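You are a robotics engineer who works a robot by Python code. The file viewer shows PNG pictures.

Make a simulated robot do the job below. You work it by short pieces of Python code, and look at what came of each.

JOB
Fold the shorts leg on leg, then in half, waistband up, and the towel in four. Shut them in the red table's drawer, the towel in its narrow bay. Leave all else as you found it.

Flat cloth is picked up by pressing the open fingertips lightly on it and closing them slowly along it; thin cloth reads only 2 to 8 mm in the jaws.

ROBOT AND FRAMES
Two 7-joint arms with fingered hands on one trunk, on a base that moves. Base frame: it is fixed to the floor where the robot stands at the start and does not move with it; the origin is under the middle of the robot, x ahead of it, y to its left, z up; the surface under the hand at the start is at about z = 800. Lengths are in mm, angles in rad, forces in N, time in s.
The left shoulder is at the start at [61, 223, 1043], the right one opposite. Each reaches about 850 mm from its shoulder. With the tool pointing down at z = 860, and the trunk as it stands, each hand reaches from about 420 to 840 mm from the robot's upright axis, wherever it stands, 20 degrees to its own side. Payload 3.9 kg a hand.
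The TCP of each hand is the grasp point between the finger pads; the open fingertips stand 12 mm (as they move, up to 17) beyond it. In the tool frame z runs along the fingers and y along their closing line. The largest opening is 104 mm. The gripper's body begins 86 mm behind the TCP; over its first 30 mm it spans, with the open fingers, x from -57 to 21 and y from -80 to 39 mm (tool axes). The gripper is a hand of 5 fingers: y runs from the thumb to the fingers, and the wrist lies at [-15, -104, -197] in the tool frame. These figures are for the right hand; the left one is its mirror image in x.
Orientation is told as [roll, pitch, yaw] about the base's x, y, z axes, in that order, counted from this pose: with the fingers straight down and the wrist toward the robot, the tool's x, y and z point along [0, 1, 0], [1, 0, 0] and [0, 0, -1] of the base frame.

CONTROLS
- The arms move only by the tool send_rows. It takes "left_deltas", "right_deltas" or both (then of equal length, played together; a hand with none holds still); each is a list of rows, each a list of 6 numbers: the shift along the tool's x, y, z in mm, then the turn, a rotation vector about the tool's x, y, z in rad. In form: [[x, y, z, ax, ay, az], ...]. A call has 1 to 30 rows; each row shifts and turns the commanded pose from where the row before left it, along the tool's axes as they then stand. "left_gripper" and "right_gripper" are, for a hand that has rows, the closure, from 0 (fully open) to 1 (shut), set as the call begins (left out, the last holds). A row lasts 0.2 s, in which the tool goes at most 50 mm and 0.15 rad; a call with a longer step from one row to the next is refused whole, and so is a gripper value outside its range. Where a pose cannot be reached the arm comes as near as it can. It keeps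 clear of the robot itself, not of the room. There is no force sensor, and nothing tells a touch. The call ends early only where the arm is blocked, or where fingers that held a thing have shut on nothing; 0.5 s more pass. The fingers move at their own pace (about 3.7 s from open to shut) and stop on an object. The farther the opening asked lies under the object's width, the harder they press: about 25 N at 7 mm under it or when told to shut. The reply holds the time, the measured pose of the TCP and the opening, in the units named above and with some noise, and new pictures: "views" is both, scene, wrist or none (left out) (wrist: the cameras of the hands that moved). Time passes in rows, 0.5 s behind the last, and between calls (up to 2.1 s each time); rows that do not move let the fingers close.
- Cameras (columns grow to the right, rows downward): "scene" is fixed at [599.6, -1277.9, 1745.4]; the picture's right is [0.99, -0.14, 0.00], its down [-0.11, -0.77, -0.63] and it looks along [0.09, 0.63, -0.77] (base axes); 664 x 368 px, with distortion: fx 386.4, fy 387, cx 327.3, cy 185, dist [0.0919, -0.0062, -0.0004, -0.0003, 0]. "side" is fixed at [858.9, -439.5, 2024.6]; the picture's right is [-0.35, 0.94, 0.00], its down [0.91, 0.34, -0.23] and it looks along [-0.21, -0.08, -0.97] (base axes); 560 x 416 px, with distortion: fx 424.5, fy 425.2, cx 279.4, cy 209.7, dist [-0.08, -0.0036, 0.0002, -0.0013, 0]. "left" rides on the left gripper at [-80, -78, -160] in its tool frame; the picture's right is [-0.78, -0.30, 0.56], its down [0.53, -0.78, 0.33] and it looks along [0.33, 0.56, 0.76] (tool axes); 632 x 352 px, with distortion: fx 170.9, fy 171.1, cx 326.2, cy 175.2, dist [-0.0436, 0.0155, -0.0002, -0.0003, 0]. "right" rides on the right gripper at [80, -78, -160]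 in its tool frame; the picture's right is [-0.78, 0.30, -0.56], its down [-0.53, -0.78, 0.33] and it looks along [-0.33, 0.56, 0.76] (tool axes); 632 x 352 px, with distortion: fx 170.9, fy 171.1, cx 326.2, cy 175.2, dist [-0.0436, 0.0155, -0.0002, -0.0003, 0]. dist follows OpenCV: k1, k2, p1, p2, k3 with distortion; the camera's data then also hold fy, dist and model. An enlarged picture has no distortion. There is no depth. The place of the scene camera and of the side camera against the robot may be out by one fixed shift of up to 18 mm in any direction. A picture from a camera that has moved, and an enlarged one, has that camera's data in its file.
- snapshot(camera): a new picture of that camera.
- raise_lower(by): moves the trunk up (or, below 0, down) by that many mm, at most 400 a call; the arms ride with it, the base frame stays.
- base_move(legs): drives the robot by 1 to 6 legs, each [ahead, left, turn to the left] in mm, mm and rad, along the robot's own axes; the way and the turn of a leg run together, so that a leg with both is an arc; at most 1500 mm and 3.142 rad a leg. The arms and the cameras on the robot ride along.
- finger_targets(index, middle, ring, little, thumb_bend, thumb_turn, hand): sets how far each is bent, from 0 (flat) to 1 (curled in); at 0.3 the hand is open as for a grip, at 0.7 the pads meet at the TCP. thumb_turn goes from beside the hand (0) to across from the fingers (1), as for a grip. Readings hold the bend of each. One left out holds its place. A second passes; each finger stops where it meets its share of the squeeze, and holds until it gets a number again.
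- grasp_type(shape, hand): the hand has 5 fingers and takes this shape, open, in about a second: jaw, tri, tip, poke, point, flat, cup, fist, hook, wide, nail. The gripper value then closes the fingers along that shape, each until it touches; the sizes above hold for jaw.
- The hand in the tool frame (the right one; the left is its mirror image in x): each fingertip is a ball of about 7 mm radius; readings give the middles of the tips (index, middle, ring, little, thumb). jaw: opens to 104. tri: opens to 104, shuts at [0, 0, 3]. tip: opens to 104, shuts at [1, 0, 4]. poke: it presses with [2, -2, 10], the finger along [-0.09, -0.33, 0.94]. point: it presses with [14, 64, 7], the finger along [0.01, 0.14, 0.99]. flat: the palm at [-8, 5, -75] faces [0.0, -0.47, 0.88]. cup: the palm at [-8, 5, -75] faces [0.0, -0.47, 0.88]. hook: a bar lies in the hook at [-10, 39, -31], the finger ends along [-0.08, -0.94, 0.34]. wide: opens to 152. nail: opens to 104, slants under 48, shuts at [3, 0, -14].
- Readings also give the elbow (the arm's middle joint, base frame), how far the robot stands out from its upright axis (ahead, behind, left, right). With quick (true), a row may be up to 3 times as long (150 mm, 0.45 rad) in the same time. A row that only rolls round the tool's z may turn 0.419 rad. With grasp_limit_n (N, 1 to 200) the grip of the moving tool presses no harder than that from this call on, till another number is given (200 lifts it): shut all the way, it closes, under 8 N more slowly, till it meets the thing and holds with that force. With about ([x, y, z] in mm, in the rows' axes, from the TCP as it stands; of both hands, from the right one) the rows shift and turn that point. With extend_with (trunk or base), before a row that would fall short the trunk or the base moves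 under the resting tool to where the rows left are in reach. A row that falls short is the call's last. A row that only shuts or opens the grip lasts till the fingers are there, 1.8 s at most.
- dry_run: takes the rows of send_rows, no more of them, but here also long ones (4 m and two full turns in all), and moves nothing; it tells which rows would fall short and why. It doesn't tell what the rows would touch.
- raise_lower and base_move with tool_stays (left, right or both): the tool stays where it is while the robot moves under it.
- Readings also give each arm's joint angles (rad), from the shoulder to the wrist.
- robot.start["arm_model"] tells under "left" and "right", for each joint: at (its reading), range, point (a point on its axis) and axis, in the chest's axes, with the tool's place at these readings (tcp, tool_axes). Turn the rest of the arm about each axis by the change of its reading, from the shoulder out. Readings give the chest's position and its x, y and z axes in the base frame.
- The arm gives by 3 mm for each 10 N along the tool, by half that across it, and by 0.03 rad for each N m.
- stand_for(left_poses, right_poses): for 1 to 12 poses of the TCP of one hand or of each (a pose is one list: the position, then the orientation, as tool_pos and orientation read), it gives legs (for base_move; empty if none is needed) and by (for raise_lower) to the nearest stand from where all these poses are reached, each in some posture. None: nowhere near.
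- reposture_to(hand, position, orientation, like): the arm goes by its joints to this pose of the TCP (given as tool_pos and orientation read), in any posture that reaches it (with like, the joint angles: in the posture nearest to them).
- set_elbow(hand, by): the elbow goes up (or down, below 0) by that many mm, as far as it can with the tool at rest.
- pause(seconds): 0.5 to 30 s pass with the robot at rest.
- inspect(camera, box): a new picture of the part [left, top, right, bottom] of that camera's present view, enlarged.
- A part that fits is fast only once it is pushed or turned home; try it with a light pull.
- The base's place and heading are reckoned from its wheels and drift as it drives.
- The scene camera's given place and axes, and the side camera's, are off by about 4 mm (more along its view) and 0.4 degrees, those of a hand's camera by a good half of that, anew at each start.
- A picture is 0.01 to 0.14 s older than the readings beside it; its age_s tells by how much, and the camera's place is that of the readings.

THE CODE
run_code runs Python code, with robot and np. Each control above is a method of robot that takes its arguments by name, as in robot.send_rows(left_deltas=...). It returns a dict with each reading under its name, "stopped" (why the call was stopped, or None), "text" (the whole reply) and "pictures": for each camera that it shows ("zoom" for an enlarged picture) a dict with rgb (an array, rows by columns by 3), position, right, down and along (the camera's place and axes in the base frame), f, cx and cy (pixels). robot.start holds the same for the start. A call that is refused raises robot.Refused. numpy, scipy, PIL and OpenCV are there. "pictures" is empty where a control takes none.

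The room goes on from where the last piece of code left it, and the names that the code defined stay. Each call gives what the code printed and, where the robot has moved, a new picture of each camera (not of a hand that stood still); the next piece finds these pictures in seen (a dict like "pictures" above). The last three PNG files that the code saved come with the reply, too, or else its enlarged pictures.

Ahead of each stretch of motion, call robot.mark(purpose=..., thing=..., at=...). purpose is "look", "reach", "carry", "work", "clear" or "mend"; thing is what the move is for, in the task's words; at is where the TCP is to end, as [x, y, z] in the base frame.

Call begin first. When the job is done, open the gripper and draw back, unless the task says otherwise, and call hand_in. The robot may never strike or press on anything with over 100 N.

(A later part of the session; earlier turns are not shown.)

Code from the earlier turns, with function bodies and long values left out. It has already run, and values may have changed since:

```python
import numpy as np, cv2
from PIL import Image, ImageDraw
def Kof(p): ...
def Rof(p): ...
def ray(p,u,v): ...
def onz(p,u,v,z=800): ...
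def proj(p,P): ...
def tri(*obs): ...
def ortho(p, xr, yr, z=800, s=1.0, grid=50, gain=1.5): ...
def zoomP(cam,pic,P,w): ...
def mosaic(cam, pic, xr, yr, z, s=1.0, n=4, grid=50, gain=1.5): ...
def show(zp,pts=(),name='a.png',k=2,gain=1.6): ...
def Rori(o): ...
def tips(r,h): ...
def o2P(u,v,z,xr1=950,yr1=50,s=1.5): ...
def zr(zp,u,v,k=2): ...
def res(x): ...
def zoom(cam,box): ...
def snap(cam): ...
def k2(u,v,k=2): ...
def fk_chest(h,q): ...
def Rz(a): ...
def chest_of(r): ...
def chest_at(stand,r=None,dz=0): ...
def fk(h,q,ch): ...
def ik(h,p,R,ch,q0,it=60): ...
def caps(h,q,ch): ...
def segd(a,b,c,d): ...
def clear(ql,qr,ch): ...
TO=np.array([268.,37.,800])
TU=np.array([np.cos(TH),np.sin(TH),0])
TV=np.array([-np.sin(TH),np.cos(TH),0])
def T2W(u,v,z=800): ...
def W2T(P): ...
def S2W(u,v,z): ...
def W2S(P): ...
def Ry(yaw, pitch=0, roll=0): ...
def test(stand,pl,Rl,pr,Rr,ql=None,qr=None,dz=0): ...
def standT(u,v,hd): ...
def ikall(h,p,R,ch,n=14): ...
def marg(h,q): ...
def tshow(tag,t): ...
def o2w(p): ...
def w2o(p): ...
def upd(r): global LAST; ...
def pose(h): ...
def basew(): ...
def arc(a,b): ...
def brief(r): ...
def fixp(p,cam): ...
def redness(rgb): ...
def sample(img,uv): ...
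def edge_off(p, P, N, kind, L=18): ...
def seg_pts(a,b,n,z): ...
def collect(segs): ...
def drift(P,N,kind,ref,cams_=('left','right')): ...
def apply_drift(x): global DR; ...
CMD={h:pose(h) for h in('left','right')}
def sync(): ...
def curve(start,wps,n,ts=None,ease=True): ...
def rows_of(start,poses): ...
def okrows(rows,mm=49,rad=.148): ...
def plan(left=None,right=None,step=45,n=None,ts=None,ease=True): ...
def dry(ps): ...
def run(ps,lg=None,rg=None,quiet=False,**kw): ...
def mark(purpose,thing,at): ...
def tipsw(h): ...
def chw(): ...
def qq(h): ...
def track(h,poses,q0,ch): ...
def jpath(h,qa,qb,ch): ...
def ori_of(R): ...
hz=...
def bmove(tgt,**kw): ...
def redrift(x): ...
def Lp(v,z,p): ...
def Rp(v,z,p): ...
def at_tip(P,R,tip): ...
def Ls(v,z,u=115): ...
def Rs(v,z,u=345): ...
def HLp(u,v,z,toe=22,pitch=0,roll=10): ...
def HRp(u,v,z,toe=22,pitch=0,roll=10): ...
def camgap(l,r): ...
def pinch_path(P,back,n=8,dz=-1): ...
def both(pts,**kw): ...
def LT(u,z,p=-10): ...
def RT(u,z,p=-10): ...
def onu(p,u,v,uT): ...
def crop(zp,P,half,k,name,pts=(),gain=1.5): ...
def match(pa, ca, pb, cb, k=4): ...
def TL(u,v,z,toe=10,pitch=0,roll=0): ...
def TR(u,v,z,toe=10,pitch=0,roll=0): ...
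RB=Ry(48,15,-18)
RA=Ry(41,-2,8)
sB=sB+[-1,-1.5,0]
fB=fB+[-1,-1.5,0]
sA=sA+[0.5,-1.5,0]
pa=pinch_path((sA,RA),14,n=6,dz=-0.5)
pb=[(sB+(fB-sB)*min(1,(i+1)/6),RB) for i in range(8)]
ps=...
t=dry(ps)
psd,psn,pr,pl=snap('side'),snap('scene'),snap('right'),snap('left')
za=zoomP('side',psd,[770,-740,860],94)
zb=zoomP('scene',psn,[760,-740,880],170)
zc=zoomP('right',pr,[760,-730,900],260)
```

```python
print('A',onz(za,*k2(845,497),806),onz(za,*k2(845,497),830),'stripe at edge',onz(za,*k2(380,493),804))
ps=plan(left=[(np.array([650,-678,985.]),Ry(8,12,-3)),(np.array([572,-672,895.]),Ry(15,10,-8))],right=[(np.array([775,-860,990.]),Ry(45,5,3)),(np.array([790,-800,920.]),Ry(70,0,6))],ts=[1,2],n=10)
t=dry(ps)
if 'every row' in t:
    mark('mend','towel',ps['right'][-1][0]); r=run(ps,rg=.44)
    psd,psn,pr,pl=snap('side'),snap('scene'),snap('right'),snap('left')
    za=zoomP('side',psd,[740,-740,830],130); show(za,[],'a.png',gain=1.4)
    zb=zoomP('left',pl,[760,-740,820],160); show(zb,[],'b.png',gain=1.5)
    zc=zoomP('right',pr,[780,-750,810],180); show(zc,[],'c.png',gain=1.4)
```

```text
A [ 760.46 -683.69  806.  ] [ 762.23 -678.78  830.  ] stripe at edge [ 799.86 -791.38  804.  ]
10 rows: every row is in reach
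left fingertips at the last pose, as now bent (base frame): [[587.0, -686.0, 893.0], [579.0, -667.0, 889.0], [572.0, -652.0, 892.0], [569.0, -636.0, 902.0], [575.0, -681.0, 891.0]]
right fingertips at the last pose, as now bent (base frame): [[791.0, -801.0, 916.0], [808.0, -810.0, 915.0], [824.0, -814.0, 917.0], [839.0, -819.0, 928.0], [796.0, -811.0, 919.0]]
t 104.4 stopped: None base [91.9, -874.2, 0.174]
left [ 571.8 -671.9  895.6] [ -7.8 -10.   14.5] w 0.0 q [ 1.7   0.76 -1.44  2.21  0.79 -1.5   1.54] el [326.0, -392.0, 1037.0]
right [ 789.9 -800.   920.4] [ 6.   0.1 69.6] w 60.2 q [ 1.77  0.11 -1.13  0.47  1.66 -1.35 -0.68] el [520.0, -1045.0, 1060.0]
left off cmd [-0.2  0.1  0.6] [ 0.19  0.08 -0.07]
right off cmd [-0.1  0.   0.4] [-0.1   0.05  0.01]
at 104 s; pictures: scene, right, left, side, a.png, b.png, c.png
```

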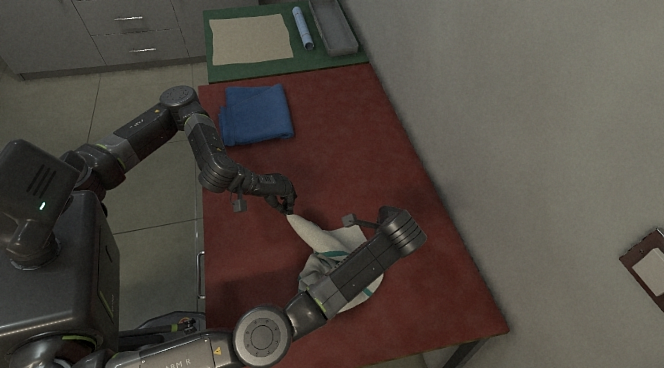

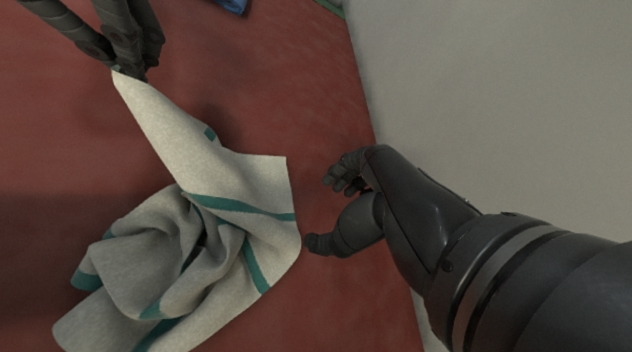

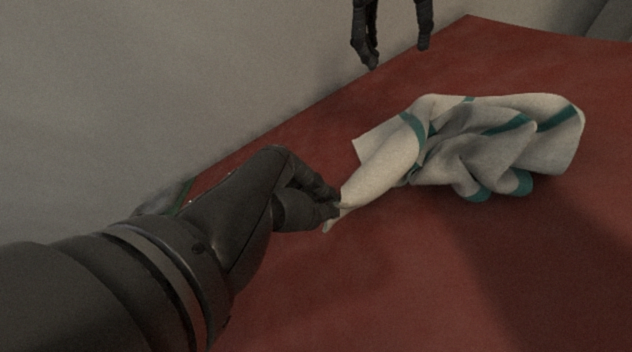

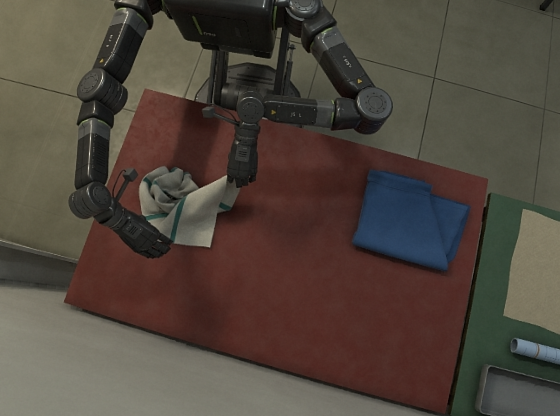

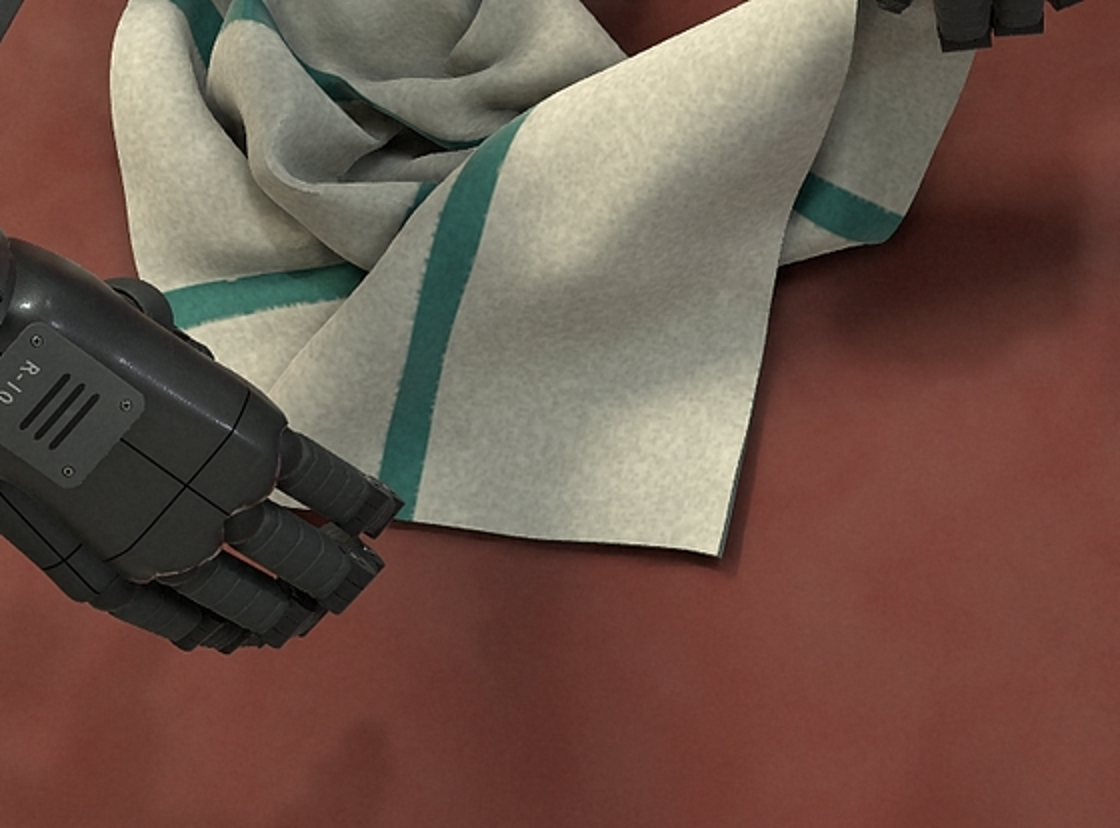

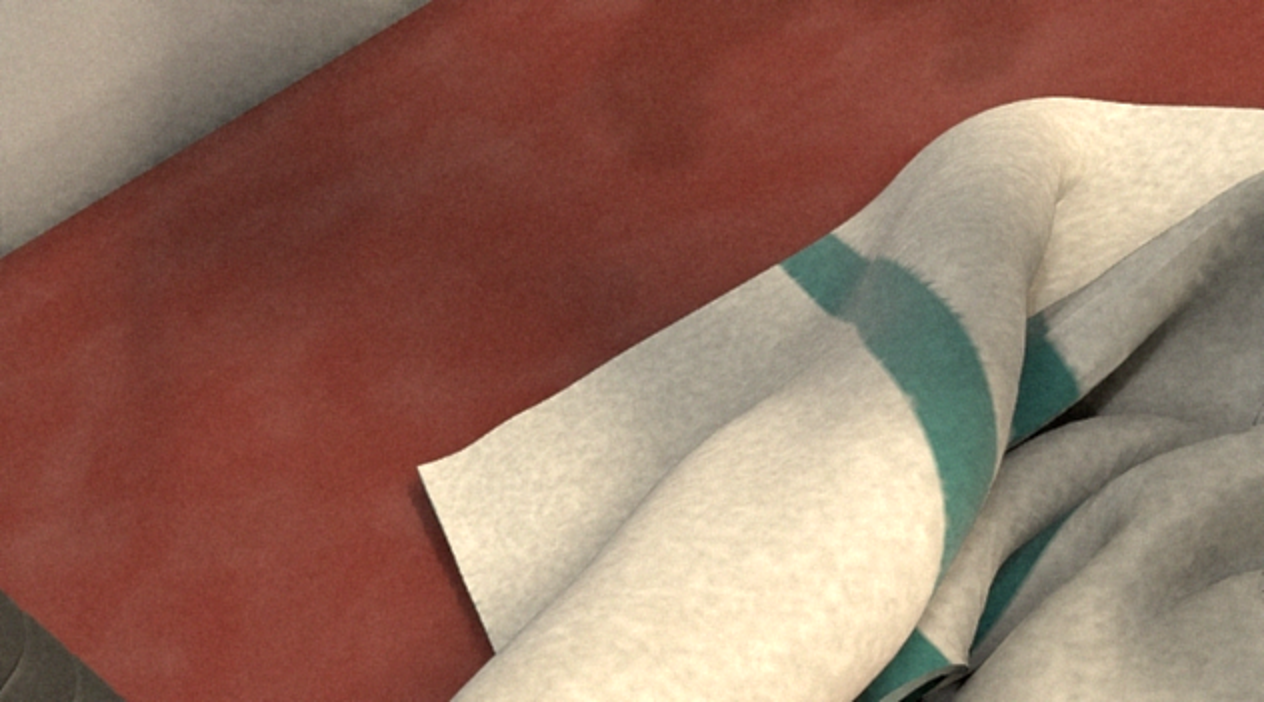

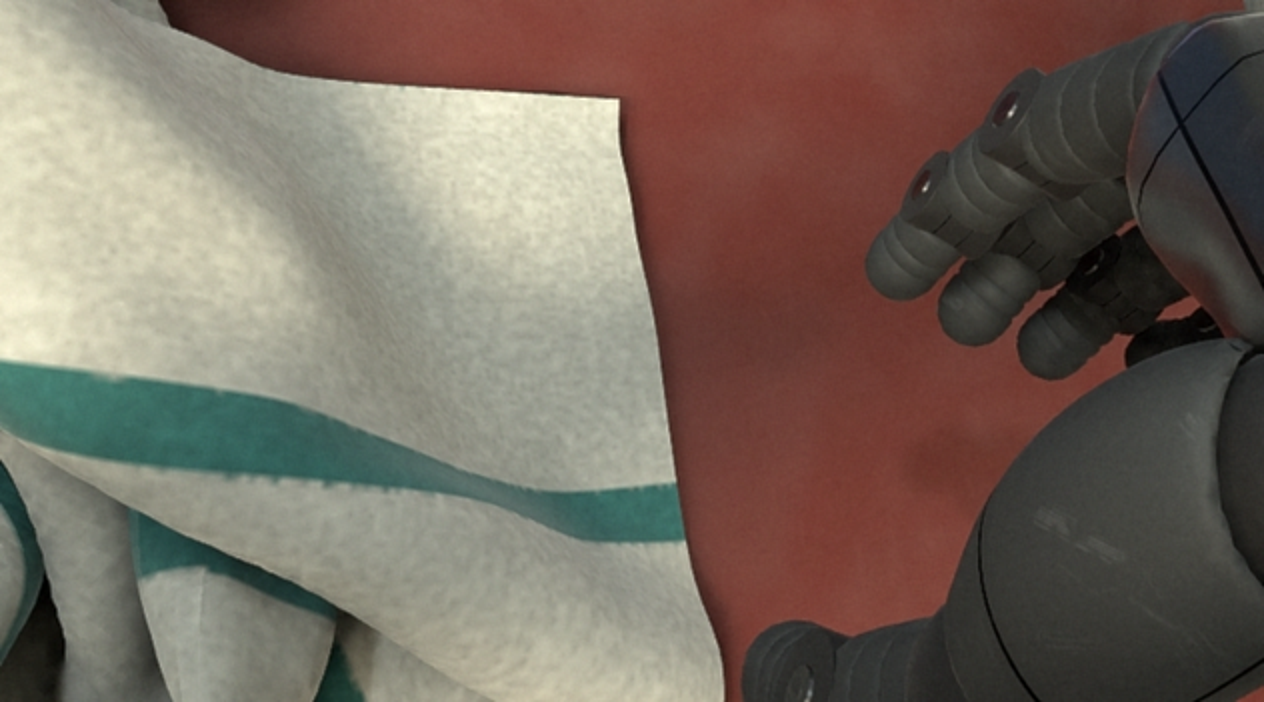

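```python
Apt,e=tri((za,*k2(720,556)),(zb,*k2(418,467)),(zc,*k2(620,99))); print(Apt,e)
match(za,[(730,500),(743,440),(757,380),(768,320),(778,265),(795,208),(815,160),(845,80)],zc,[(620,99),(450,88),(300,76),(260,65),(170,27),(100,0)],k=2)
print(onz(za,*k2(410,520),804))
zd=zoomP('right',pr,[660,-680,840],200); show(zd,[],'a.png',gain=1.4)
ze=zoomP('scene',psn,[680,-700,840],110); show(ze,[],'b.png',gain=1.4)
```

```text
[ 765.3  -678.61  809.14] [2.1, 1.7, 1.3]
(730, 500) [ 744.5 -681.7  807. ] [0.2, 0.2] [535.  94.]
(743, 440) [ 723.5 -685.8  806.1] [0.3, 0.3] [450.  88.]
(757, 380) [ 702.7 -689.5  805.9] [0.0, 0.0] [362.  81.]
(768, 320) [ 682.3 -693.4  808.8] [0.0, 0.0] [270.  68.]
(778, 265) [ 664.8 -695.4  819.1] [0.1, 0.1] [185.  33.]
(795, 208) [ 647.1 -696.1  825.9] [1.9, 1.9] [100.   0.]
(815, 160) [ 638.1 -695.5  826.4] [10.8, 10.8] [100.   0.]
(845, 80) [ 624.  -695.6  830.5] [25.5, 25.5] [100.   0.]
[ 789.54 -782.15  804.  ]
at 104 s; pictures: a.png, b.png
```

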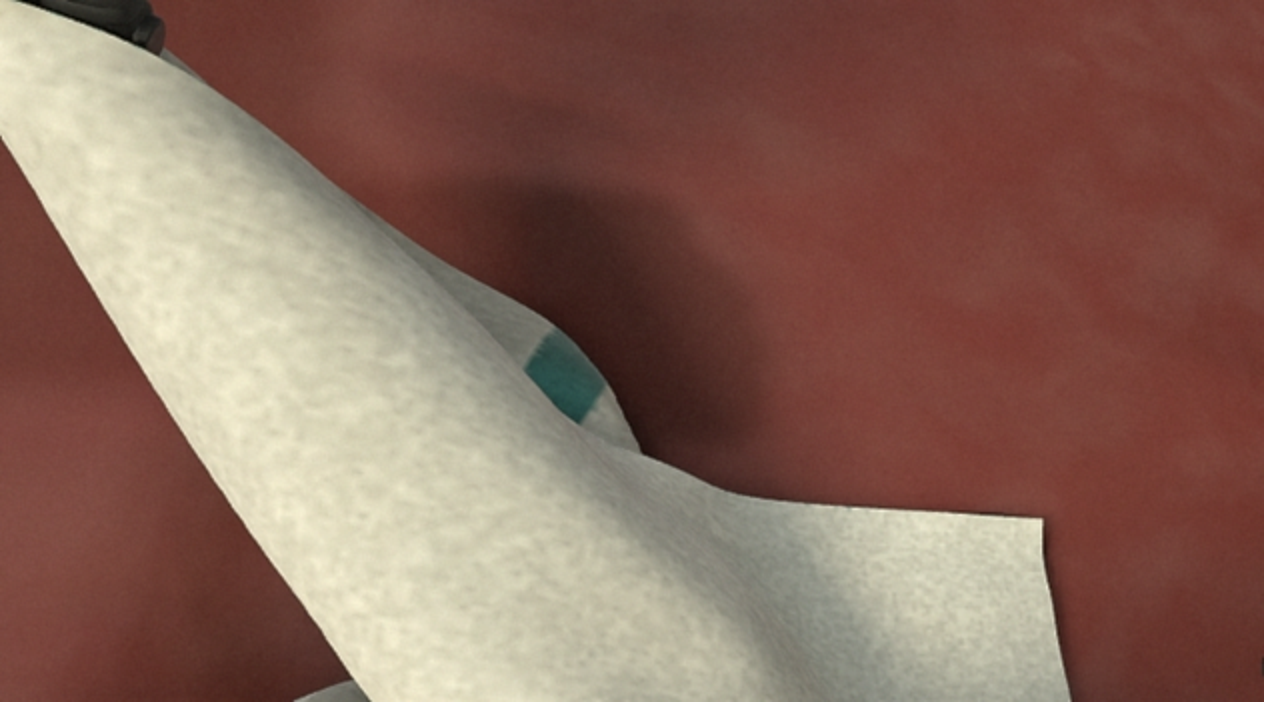

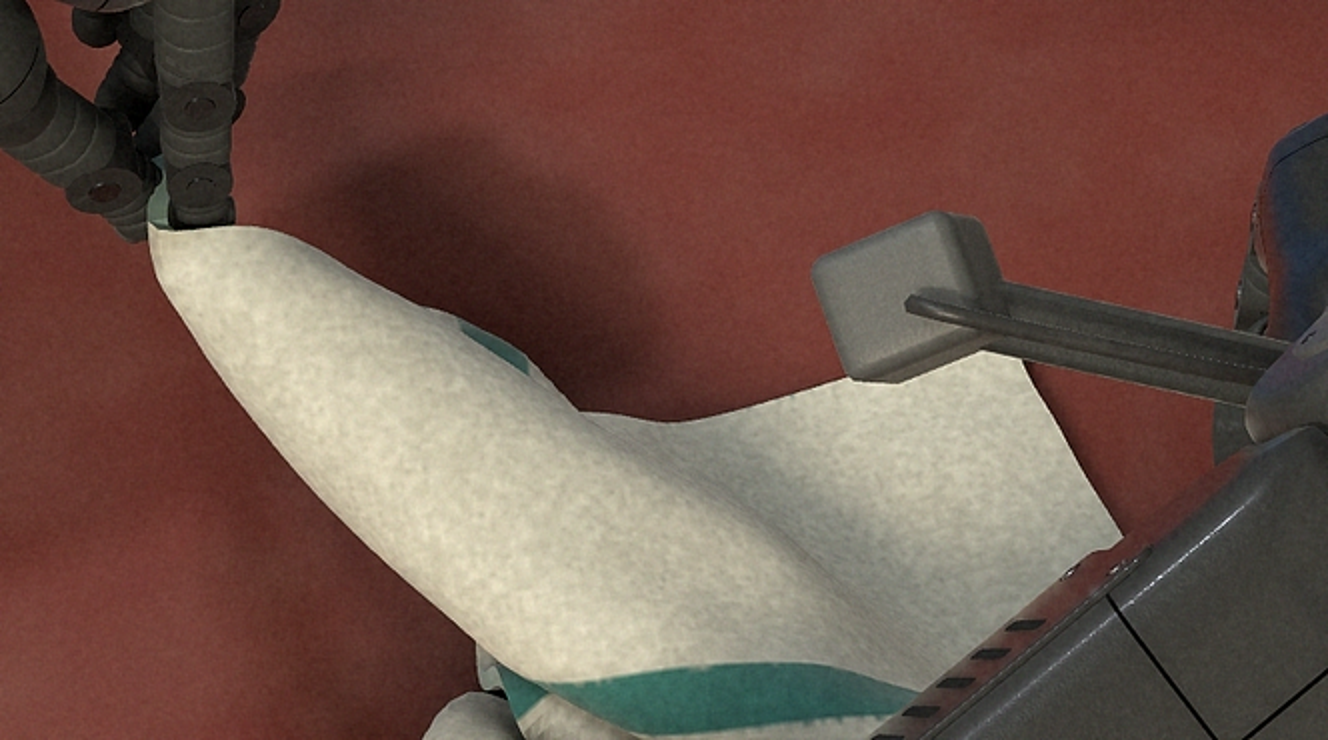

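```python
ea=np.array([-0.985,-0.175,0]); eb=np.array([0.175,-0.985,0]); A2=np.array([765.,-678.8,0])
RA=Ry(85,1,-1)
ix=A2+33*ea+4*eb
sA=ix-RA@np.array([5.6,34,0]); sA[2]=812.5
ps=plan(right=[(sA+[8,-10,55],Ry(82,1,0)),(sA+[0,0,18],RA),(sA,RA)],ts=[4,6.5,9],n=9)
t=dry(ps)
if 'every row' in t:
    mark('mend','towel',sA); r=run(ps,rg=.48)
    hz('right',w=150,name='c.png',gain=1.4)
    pa=pinch_path((sA,RA),0,n=8,dz=-0.5)
    r=run({'right':pa},rg=1)
    hz('right',w=150,name='a.png',gain=1.4); show(zoomP('left',snap('left'),sA,110),[],'b.png',gain=1.5)
```

```text
9 rows: every row is in reach
right fingertips at the last pose, as now bent (base frame): [[740.0, -694.0, 809.0], [757.0, -696.0, 809.0], [773.0, -697.0, 814.0], [789.0, -696.0, 826.0], [739.0, -768.0, 809.0]]
t 106.4 stopped: None base [91.9, -874.2, 0.174]
left [ 571.5 -671.8  895.9] [ -7.8 -10.1  14.5] w 0.0 q [ 1.7   0.76 -1.44  2.21  0.79 -1.5   1.54] el [326.0, -392.0, 1038.0]
right [ 734.8 -722.2  815.3] [-1.1 -1.2 84.8] w 54.0 q [ 1.55  0.1  -1.2   0.77  1.61 -1.15 -0.77] el [515.0, -1042.0, 990.0]
right off cmd [-1.   0.6  2.8] [ 0.19 -0.11  0.19]
t 110.7 stopped: None base [91.9, -874.2, 0.174]
left [ 571.6 -671.9  895.7] [ -7.8 -10.   14.5] w 0.0 q [ 1.7   0.76 -1.44  2.21  0.79 -1.5   1.54] el [326.0, -393.0, 1037.0]
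right [ 735.6 -722.8  815.6] [-1.2 -1.2 84.8] w 0.0 q [ 1.56  0.1  -1.2   0.76  1.61 -1.15 -0.77] el [515.0, -1041.0, 990.0]
right off cmd [-0.2  0.   3.6] [ 0.19 -0.22  0.19]
at 111 s; pictures: scene, right, side, c.png, a.png, b.png
```

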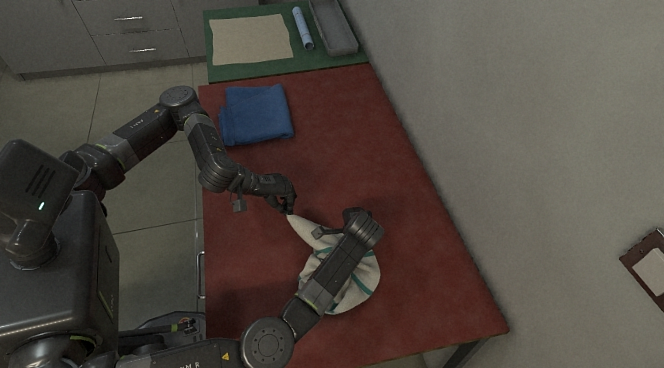

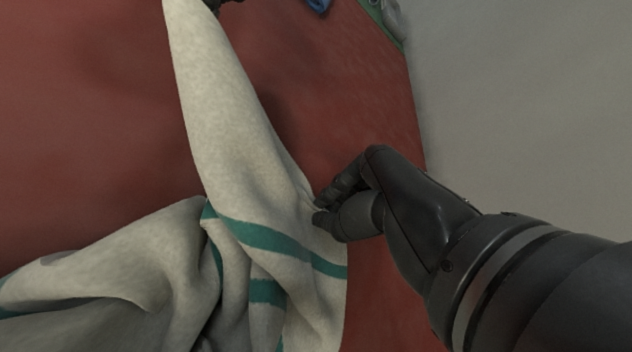

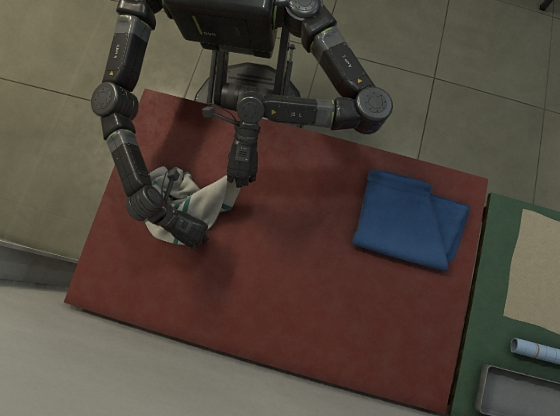

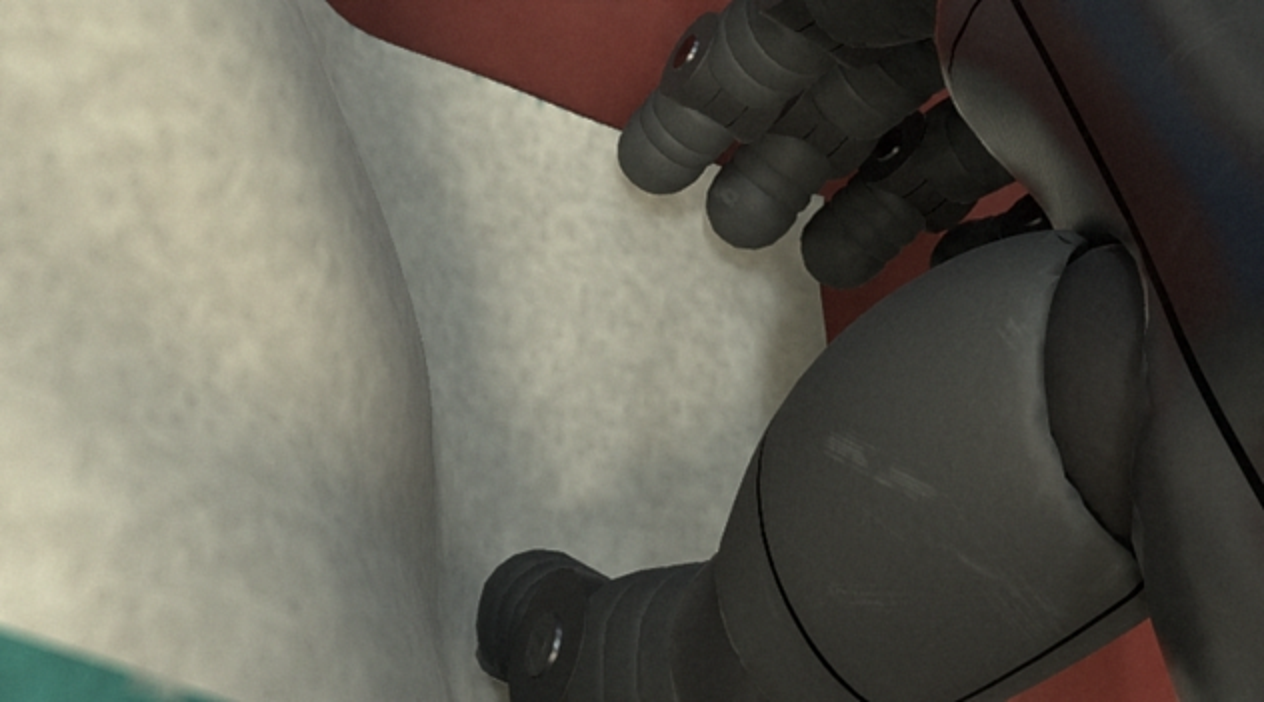

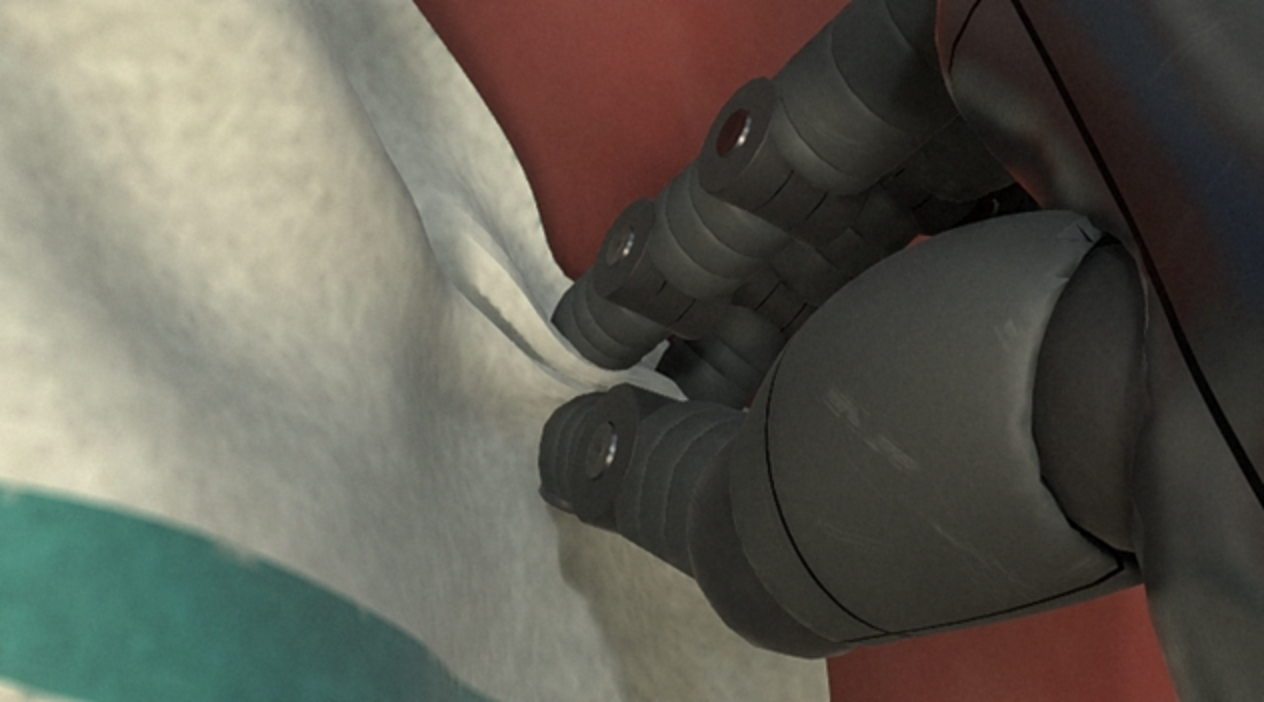

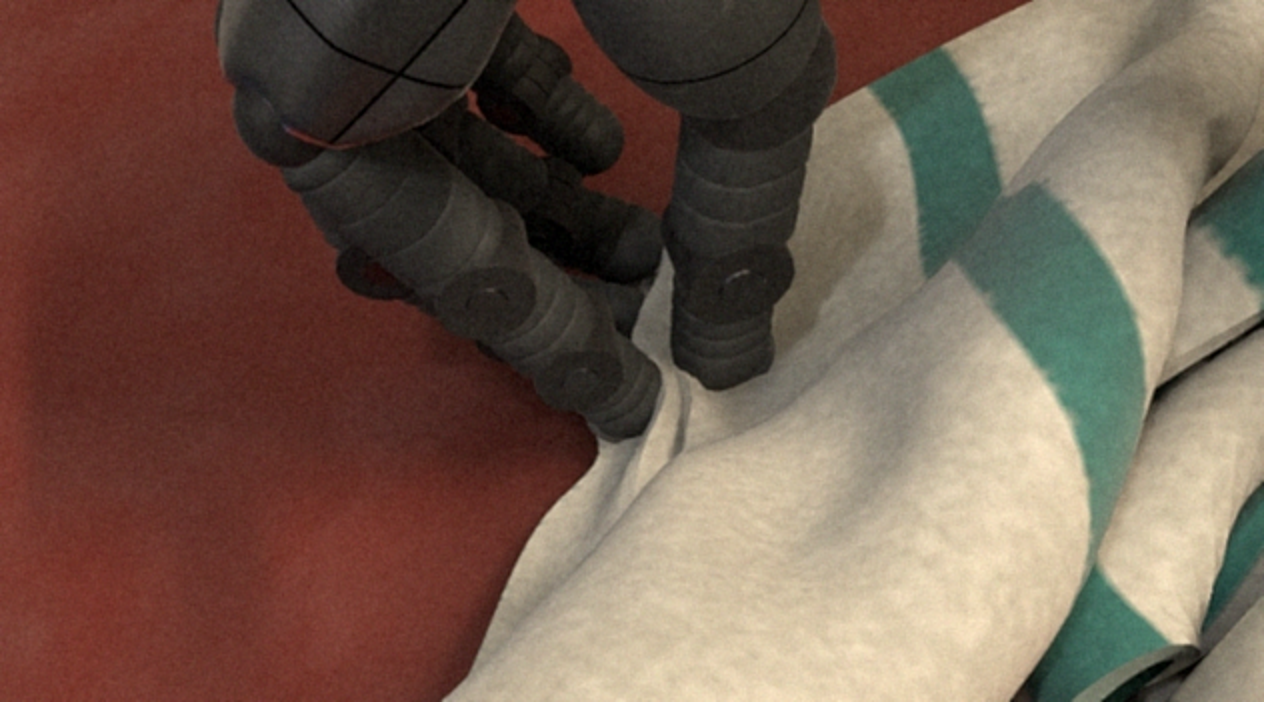

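```python
p0=CMD['right'][0]
ps=plan(right=[(p0+[0,0,20],RA),(p0+[-3,-20,65],Ry(72,3,0))],left=[(CMD['left'][0]+[0,3,10],CMD['left'][1]),(CMD['left'][0]+[15,20,45],Ry(15,10,-6))],ts=[3,7],n=7,ease=False)
mark('work','towel',ps['right'][-1][0]); r=run(ps)
hz('right',w=200,name='a.png',gain=1.4); show(zoomP('left',snap('left'),CMD['right'][0],130),[],'b.png',gain=1.5)
```

```text
t 113.3 stopped: None base [91.9, -874.2, 0.174]
left [ 587.2 -651.5  940.4] [ -6.  -10.1  14.6] w 0.0 q [ 1.81  0.77 -1.39  2.13  0.92 -1.51  1.43] el [323.0, -390.0, 1062.0]
right [ 732.9 -743.2  877. ] [ 0.1 -3.  71.8] w 0.0 q [ 1.63  0.26 -1.24  1.05  1.55 -1.12 -0.36] el [522.0, -1092.0, 1014.0]
left off cmd [0.2 0.5 0.4] [ 0.01 -0.09  0.  ]
right off cmd [ 0.1 -0.4  0. ] [0.02 0.12 0.19]
at 113 s; pictures: scene, right, left, side, a.png, b.png
```

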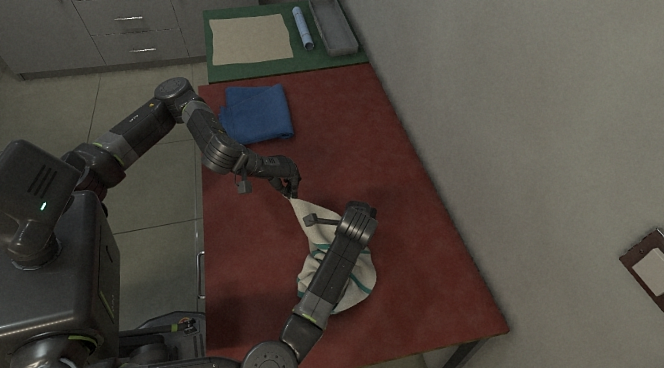

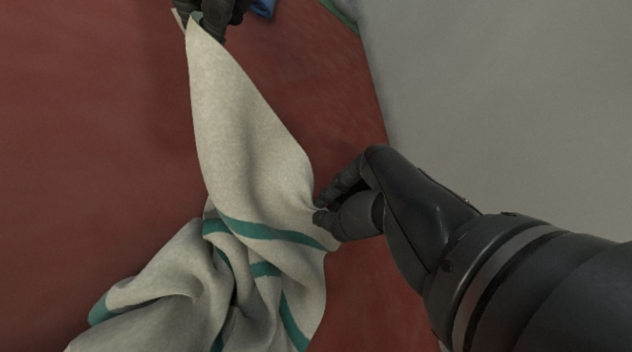

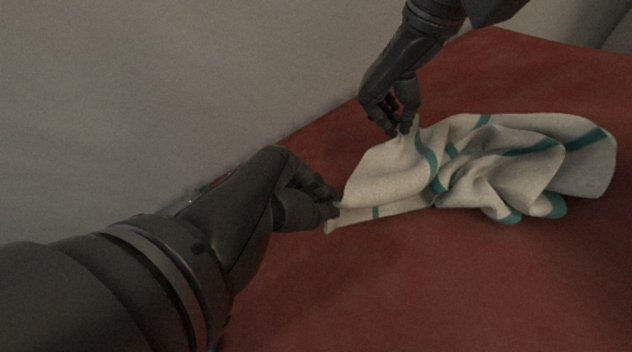

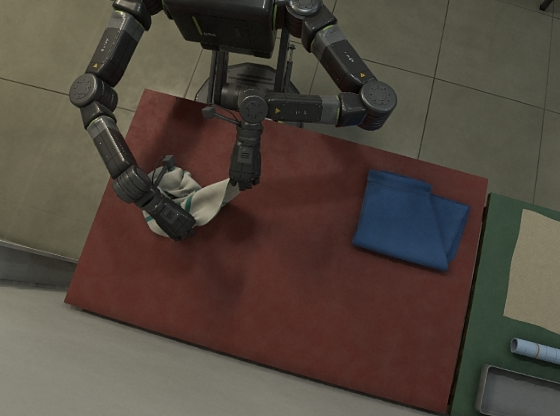

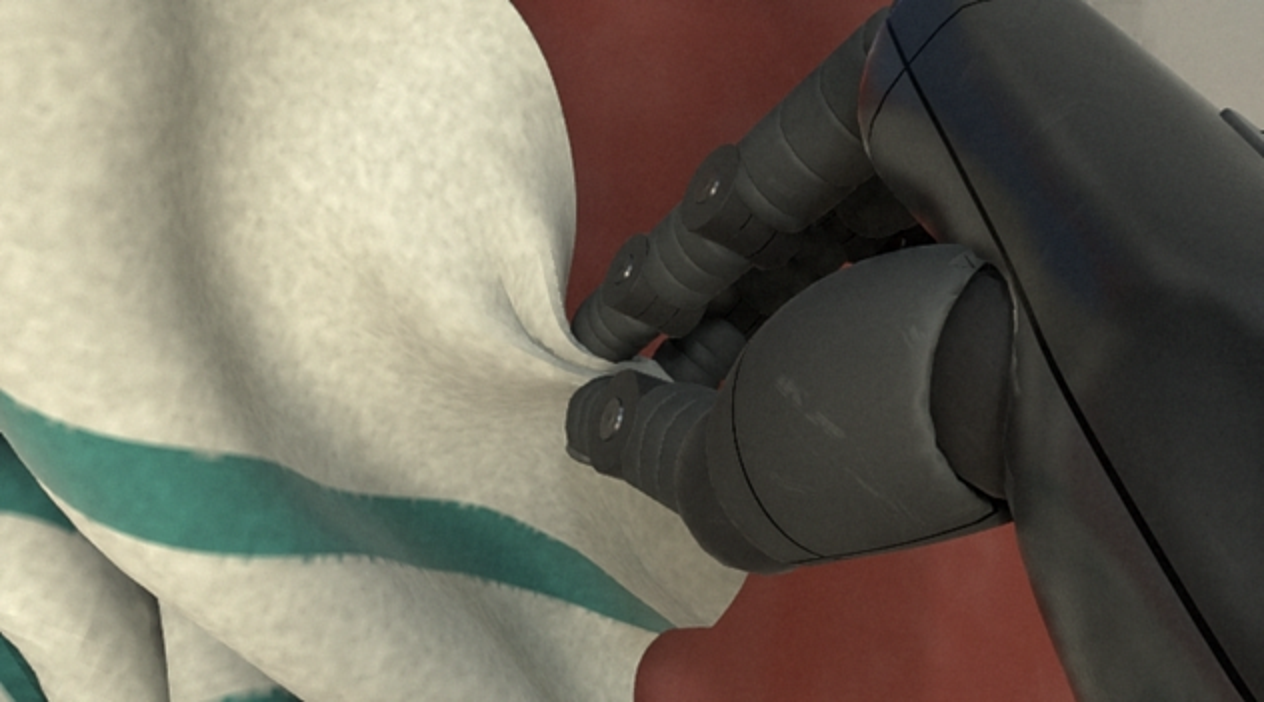

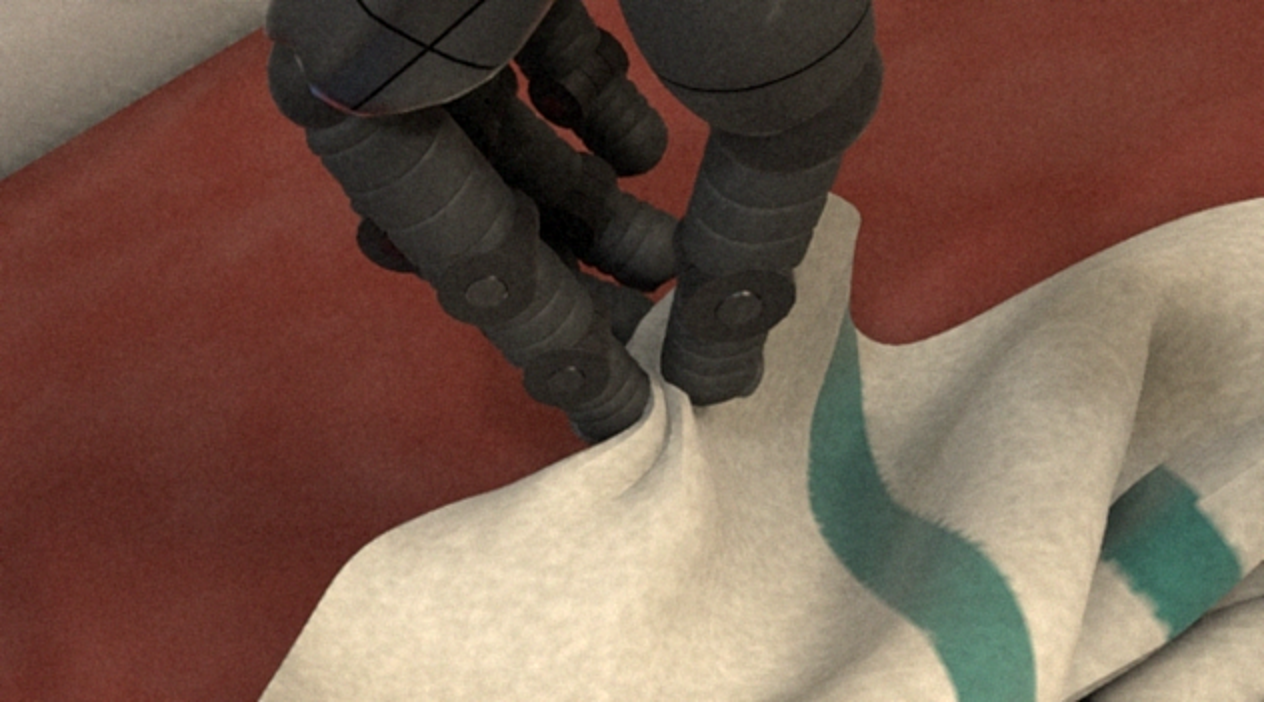

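```python
print(W2T(CMD['left'][0]),W2T(CMD['right'][0]))
ps=plan(left=[TL(300,-728,1040,toe=0,pitch=14,roll=4),TL(320,-725,1190,toe=10,pitch=25,roll=3),TL(300,-725,1345,toe=12,pitch=38,roll=3)],
        right=[TR(350,-895,990,toe=38,pitch=10,roll=3),TR(330,-915,1145,toe=18,pitch=22,roll=3),TR(300,-917,1305,toe=12,pitch=38,roll=3)],ts=[1,2,3],n=18)
print(min(camgap(a,b) for a,b in zip(ps['left'],ps['right'])),max(np.linalg.norm(a[0]-b[0]) for a,b in zip(ps['left'],ps['right'])))
t=dry(ps)
if 'every row' in t:
    mark('work','towel',ps['right'][-1][0]); r=run(ps)
    psd,psn,pr,pl=snap('side'),snap('scene'),snap('right'),snap('left')
    show(zoomP('right',pr,T2W(300,-820,1150),400),[],'a.png',gain=1.4); show(zoomP('left',pl,T2W(300,-820,1150),400),[],'b.png',gain=1.6)
    show(zoomP('side',psd,T2W(300,-820,1100),250),[],'c.png',gain=1.4)
```

```text
[ 257.74 -714.18  940.  ] [ 395.07 -817.41  877.  ]
122.0 197.03563442551885
18 rows: every row is in reach
left fingertips at the last pose, as now bent (base frame): [[642.0, -676.0, 1345.0], [643.0, -655.0, 1343.0], [640.0, -639.0, 1344.0], [638.0, -623.0, 1355.0], [635.0, -667.0, 1340.0]]
right fingertips at the last pose, as now bent (base frame): [[655.0, -850.0, 1304.0], [662.0, -868.0, 1303.0], [661.0, -883.0, 1302.0], [661.0, -900.0, 1314.0], [646.0, -859.0, 1294.0]]
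t 117.5 stopped: None base [91.9, -874.2, 0.174]
left [ 630.  -659.4 1345.7] [ -3.1 -38.   -7.1] w 0.0 q [ 2.32  0.55 -1.06  1.4   1.23 -1.34  0.62] el [322.0, -451.0, 1211.0]
right [ 646.7 -850.2 1304.5] [  2.9 -38.1  16.8] w 0.0 q [ 2.3   0.5  -1.1   1.62  1.02 -1.51  0.94] el [463.0, -1179.0, 1208.0]
left off cmd [-0.  -0.4  0.7] [-0.07  0.02  0.23]
right off cmd [-0.1  0.1 -0.5] [-0.03 -0.12  0.13]
at 121 s; pictures: scene, right, left, side, a.png, b.png, c.png
```

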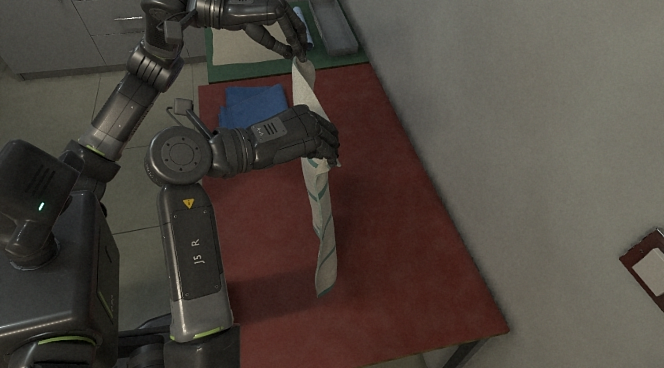

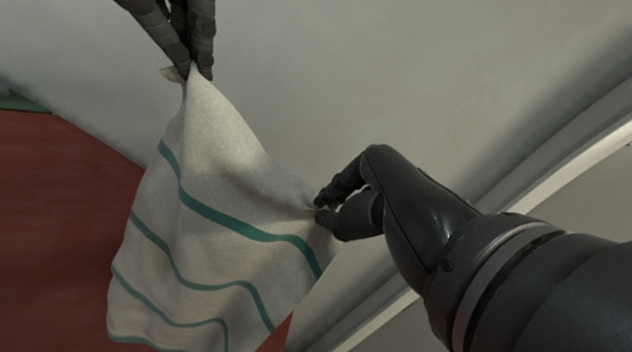

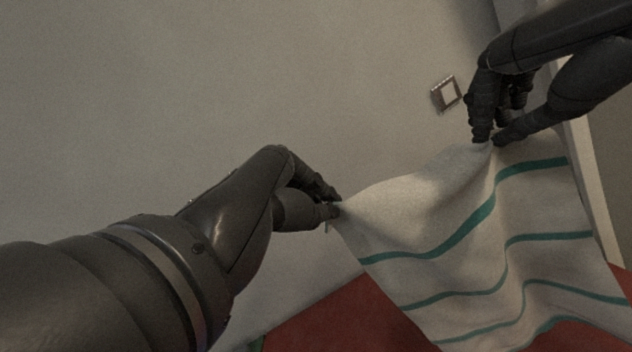

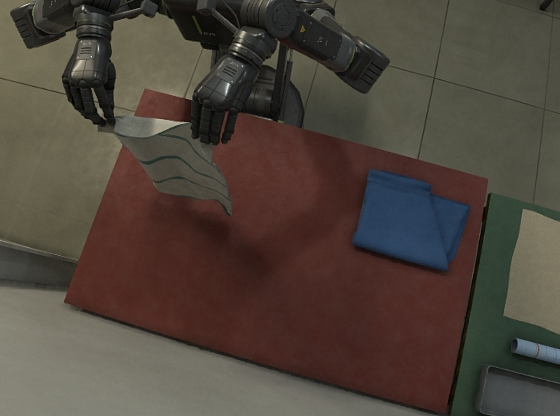

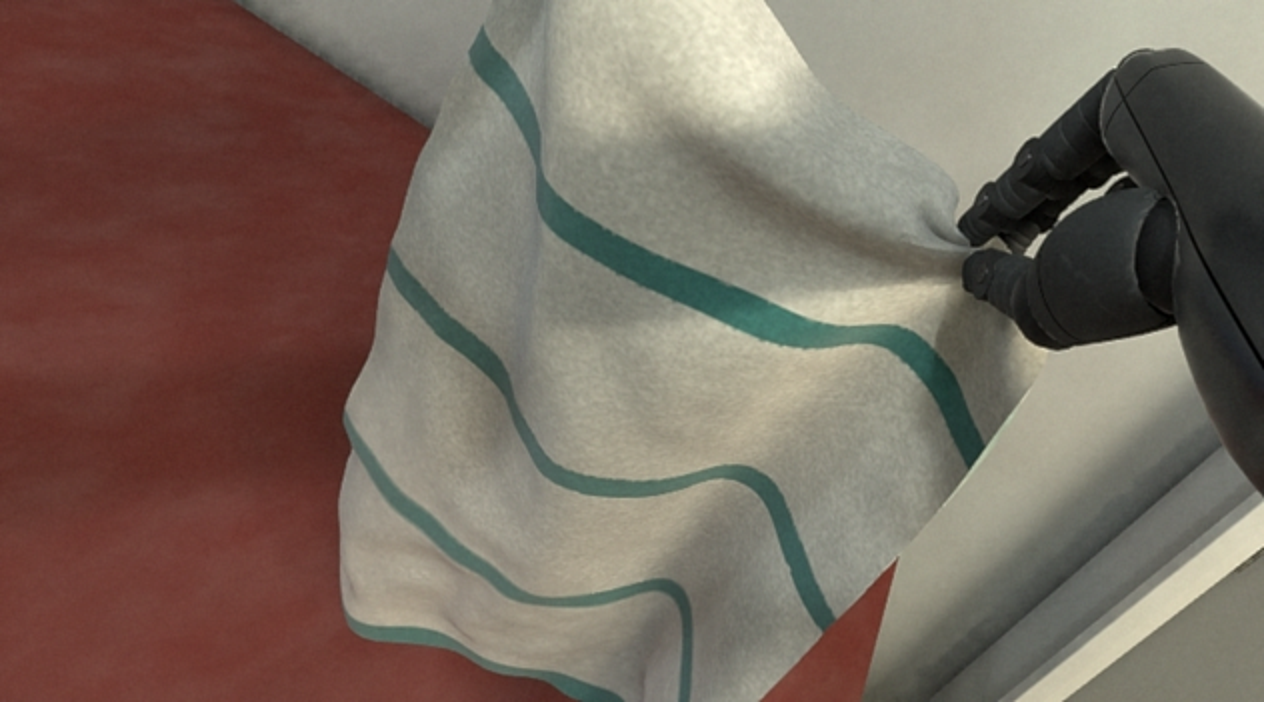

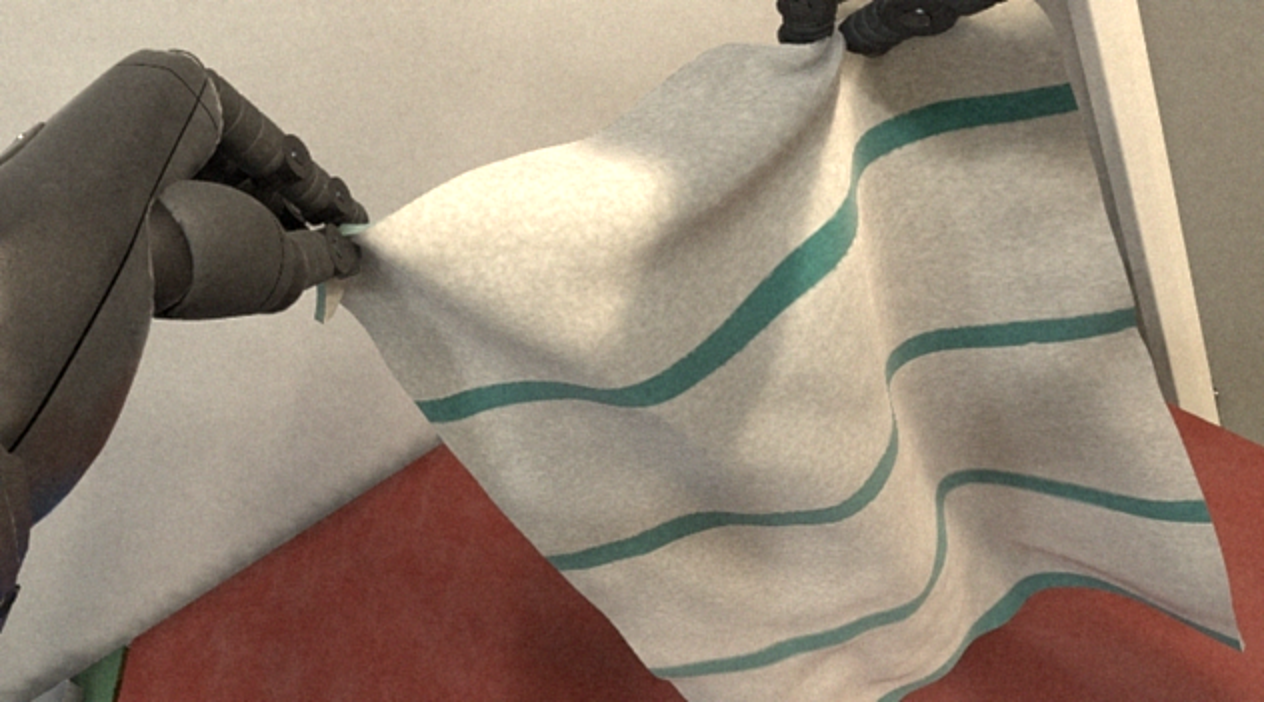

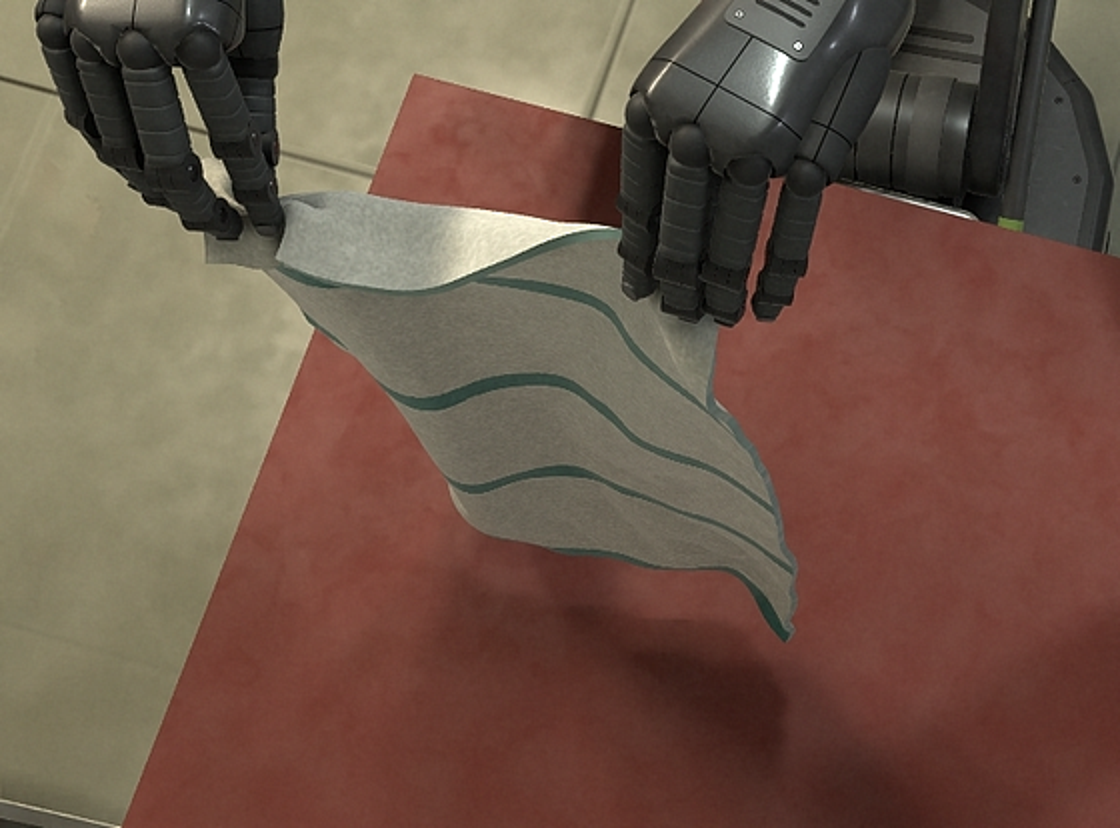

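```python
za=zoomP('right',pr,T2W(300,-820,1130),560); zb=zoomP('left',pl,T2W(300,-820,1100),520)
def frontal(p,u,name,s=1.5,vr=(-1050,-600),zr=(780,1420),gain=1.5):
    vs=np.arange(vr[1],vr[0],-1/s); zs=np.arange(zr[1],zr[0],-1/s); V,Z=np.meshgrid(vs,zs)
    P=TO+u*TU+V[...,None]*TV; P[...,2]=Z
    uv=proj(p,P).astype(np.float32); im=cv2.remap(np.ascontiguousarray(p['rgb']),uv[...,0],uv[...,1],cv2.INTER_CUBIC)
    I=Image.fromarray(np.clip(im*float(gain),0,255).astype(np.uint8)); D=ImageDraw.Draw(I,'RGBA')
    for z in range(800,zr[1],50): y=(zr[1]-z)*s; D.line([(0,y),(I.width,y)],fill=(255,255,255,60)); D.text((2,y),str(z),fill=(255,255,0))
    for v in range(vr[0],vr[1]+1,50): x=(vr[1]-v)*s; D.line([(x,0),(x,I.height)],fill=(255,255,255,60)); D.text((x+2,2),str(v),fill=(255,255,0))
    return I
Ia=frontal(pr,300,'a'); Ib=frontal(pl,300,'b',gain=1.9)
I=Image.new('RGB',(Ia.width*2,Ia.height)); I.paste(Ia,(0,0)); I.paste(Ib,(Ia.width,0)); I.save('a.png')
zc=zoomP('side',psd,T2W(300,-800,1050),170); show(zc,[],'b.png',gain=1.6)
zd=zoomP('scene',psn,T2W(300,-880,1000),300); show(zd,[],'c.png',gain=1.6)
```

```text
at 121 s; pictures: a.png, b.png, c.png
```

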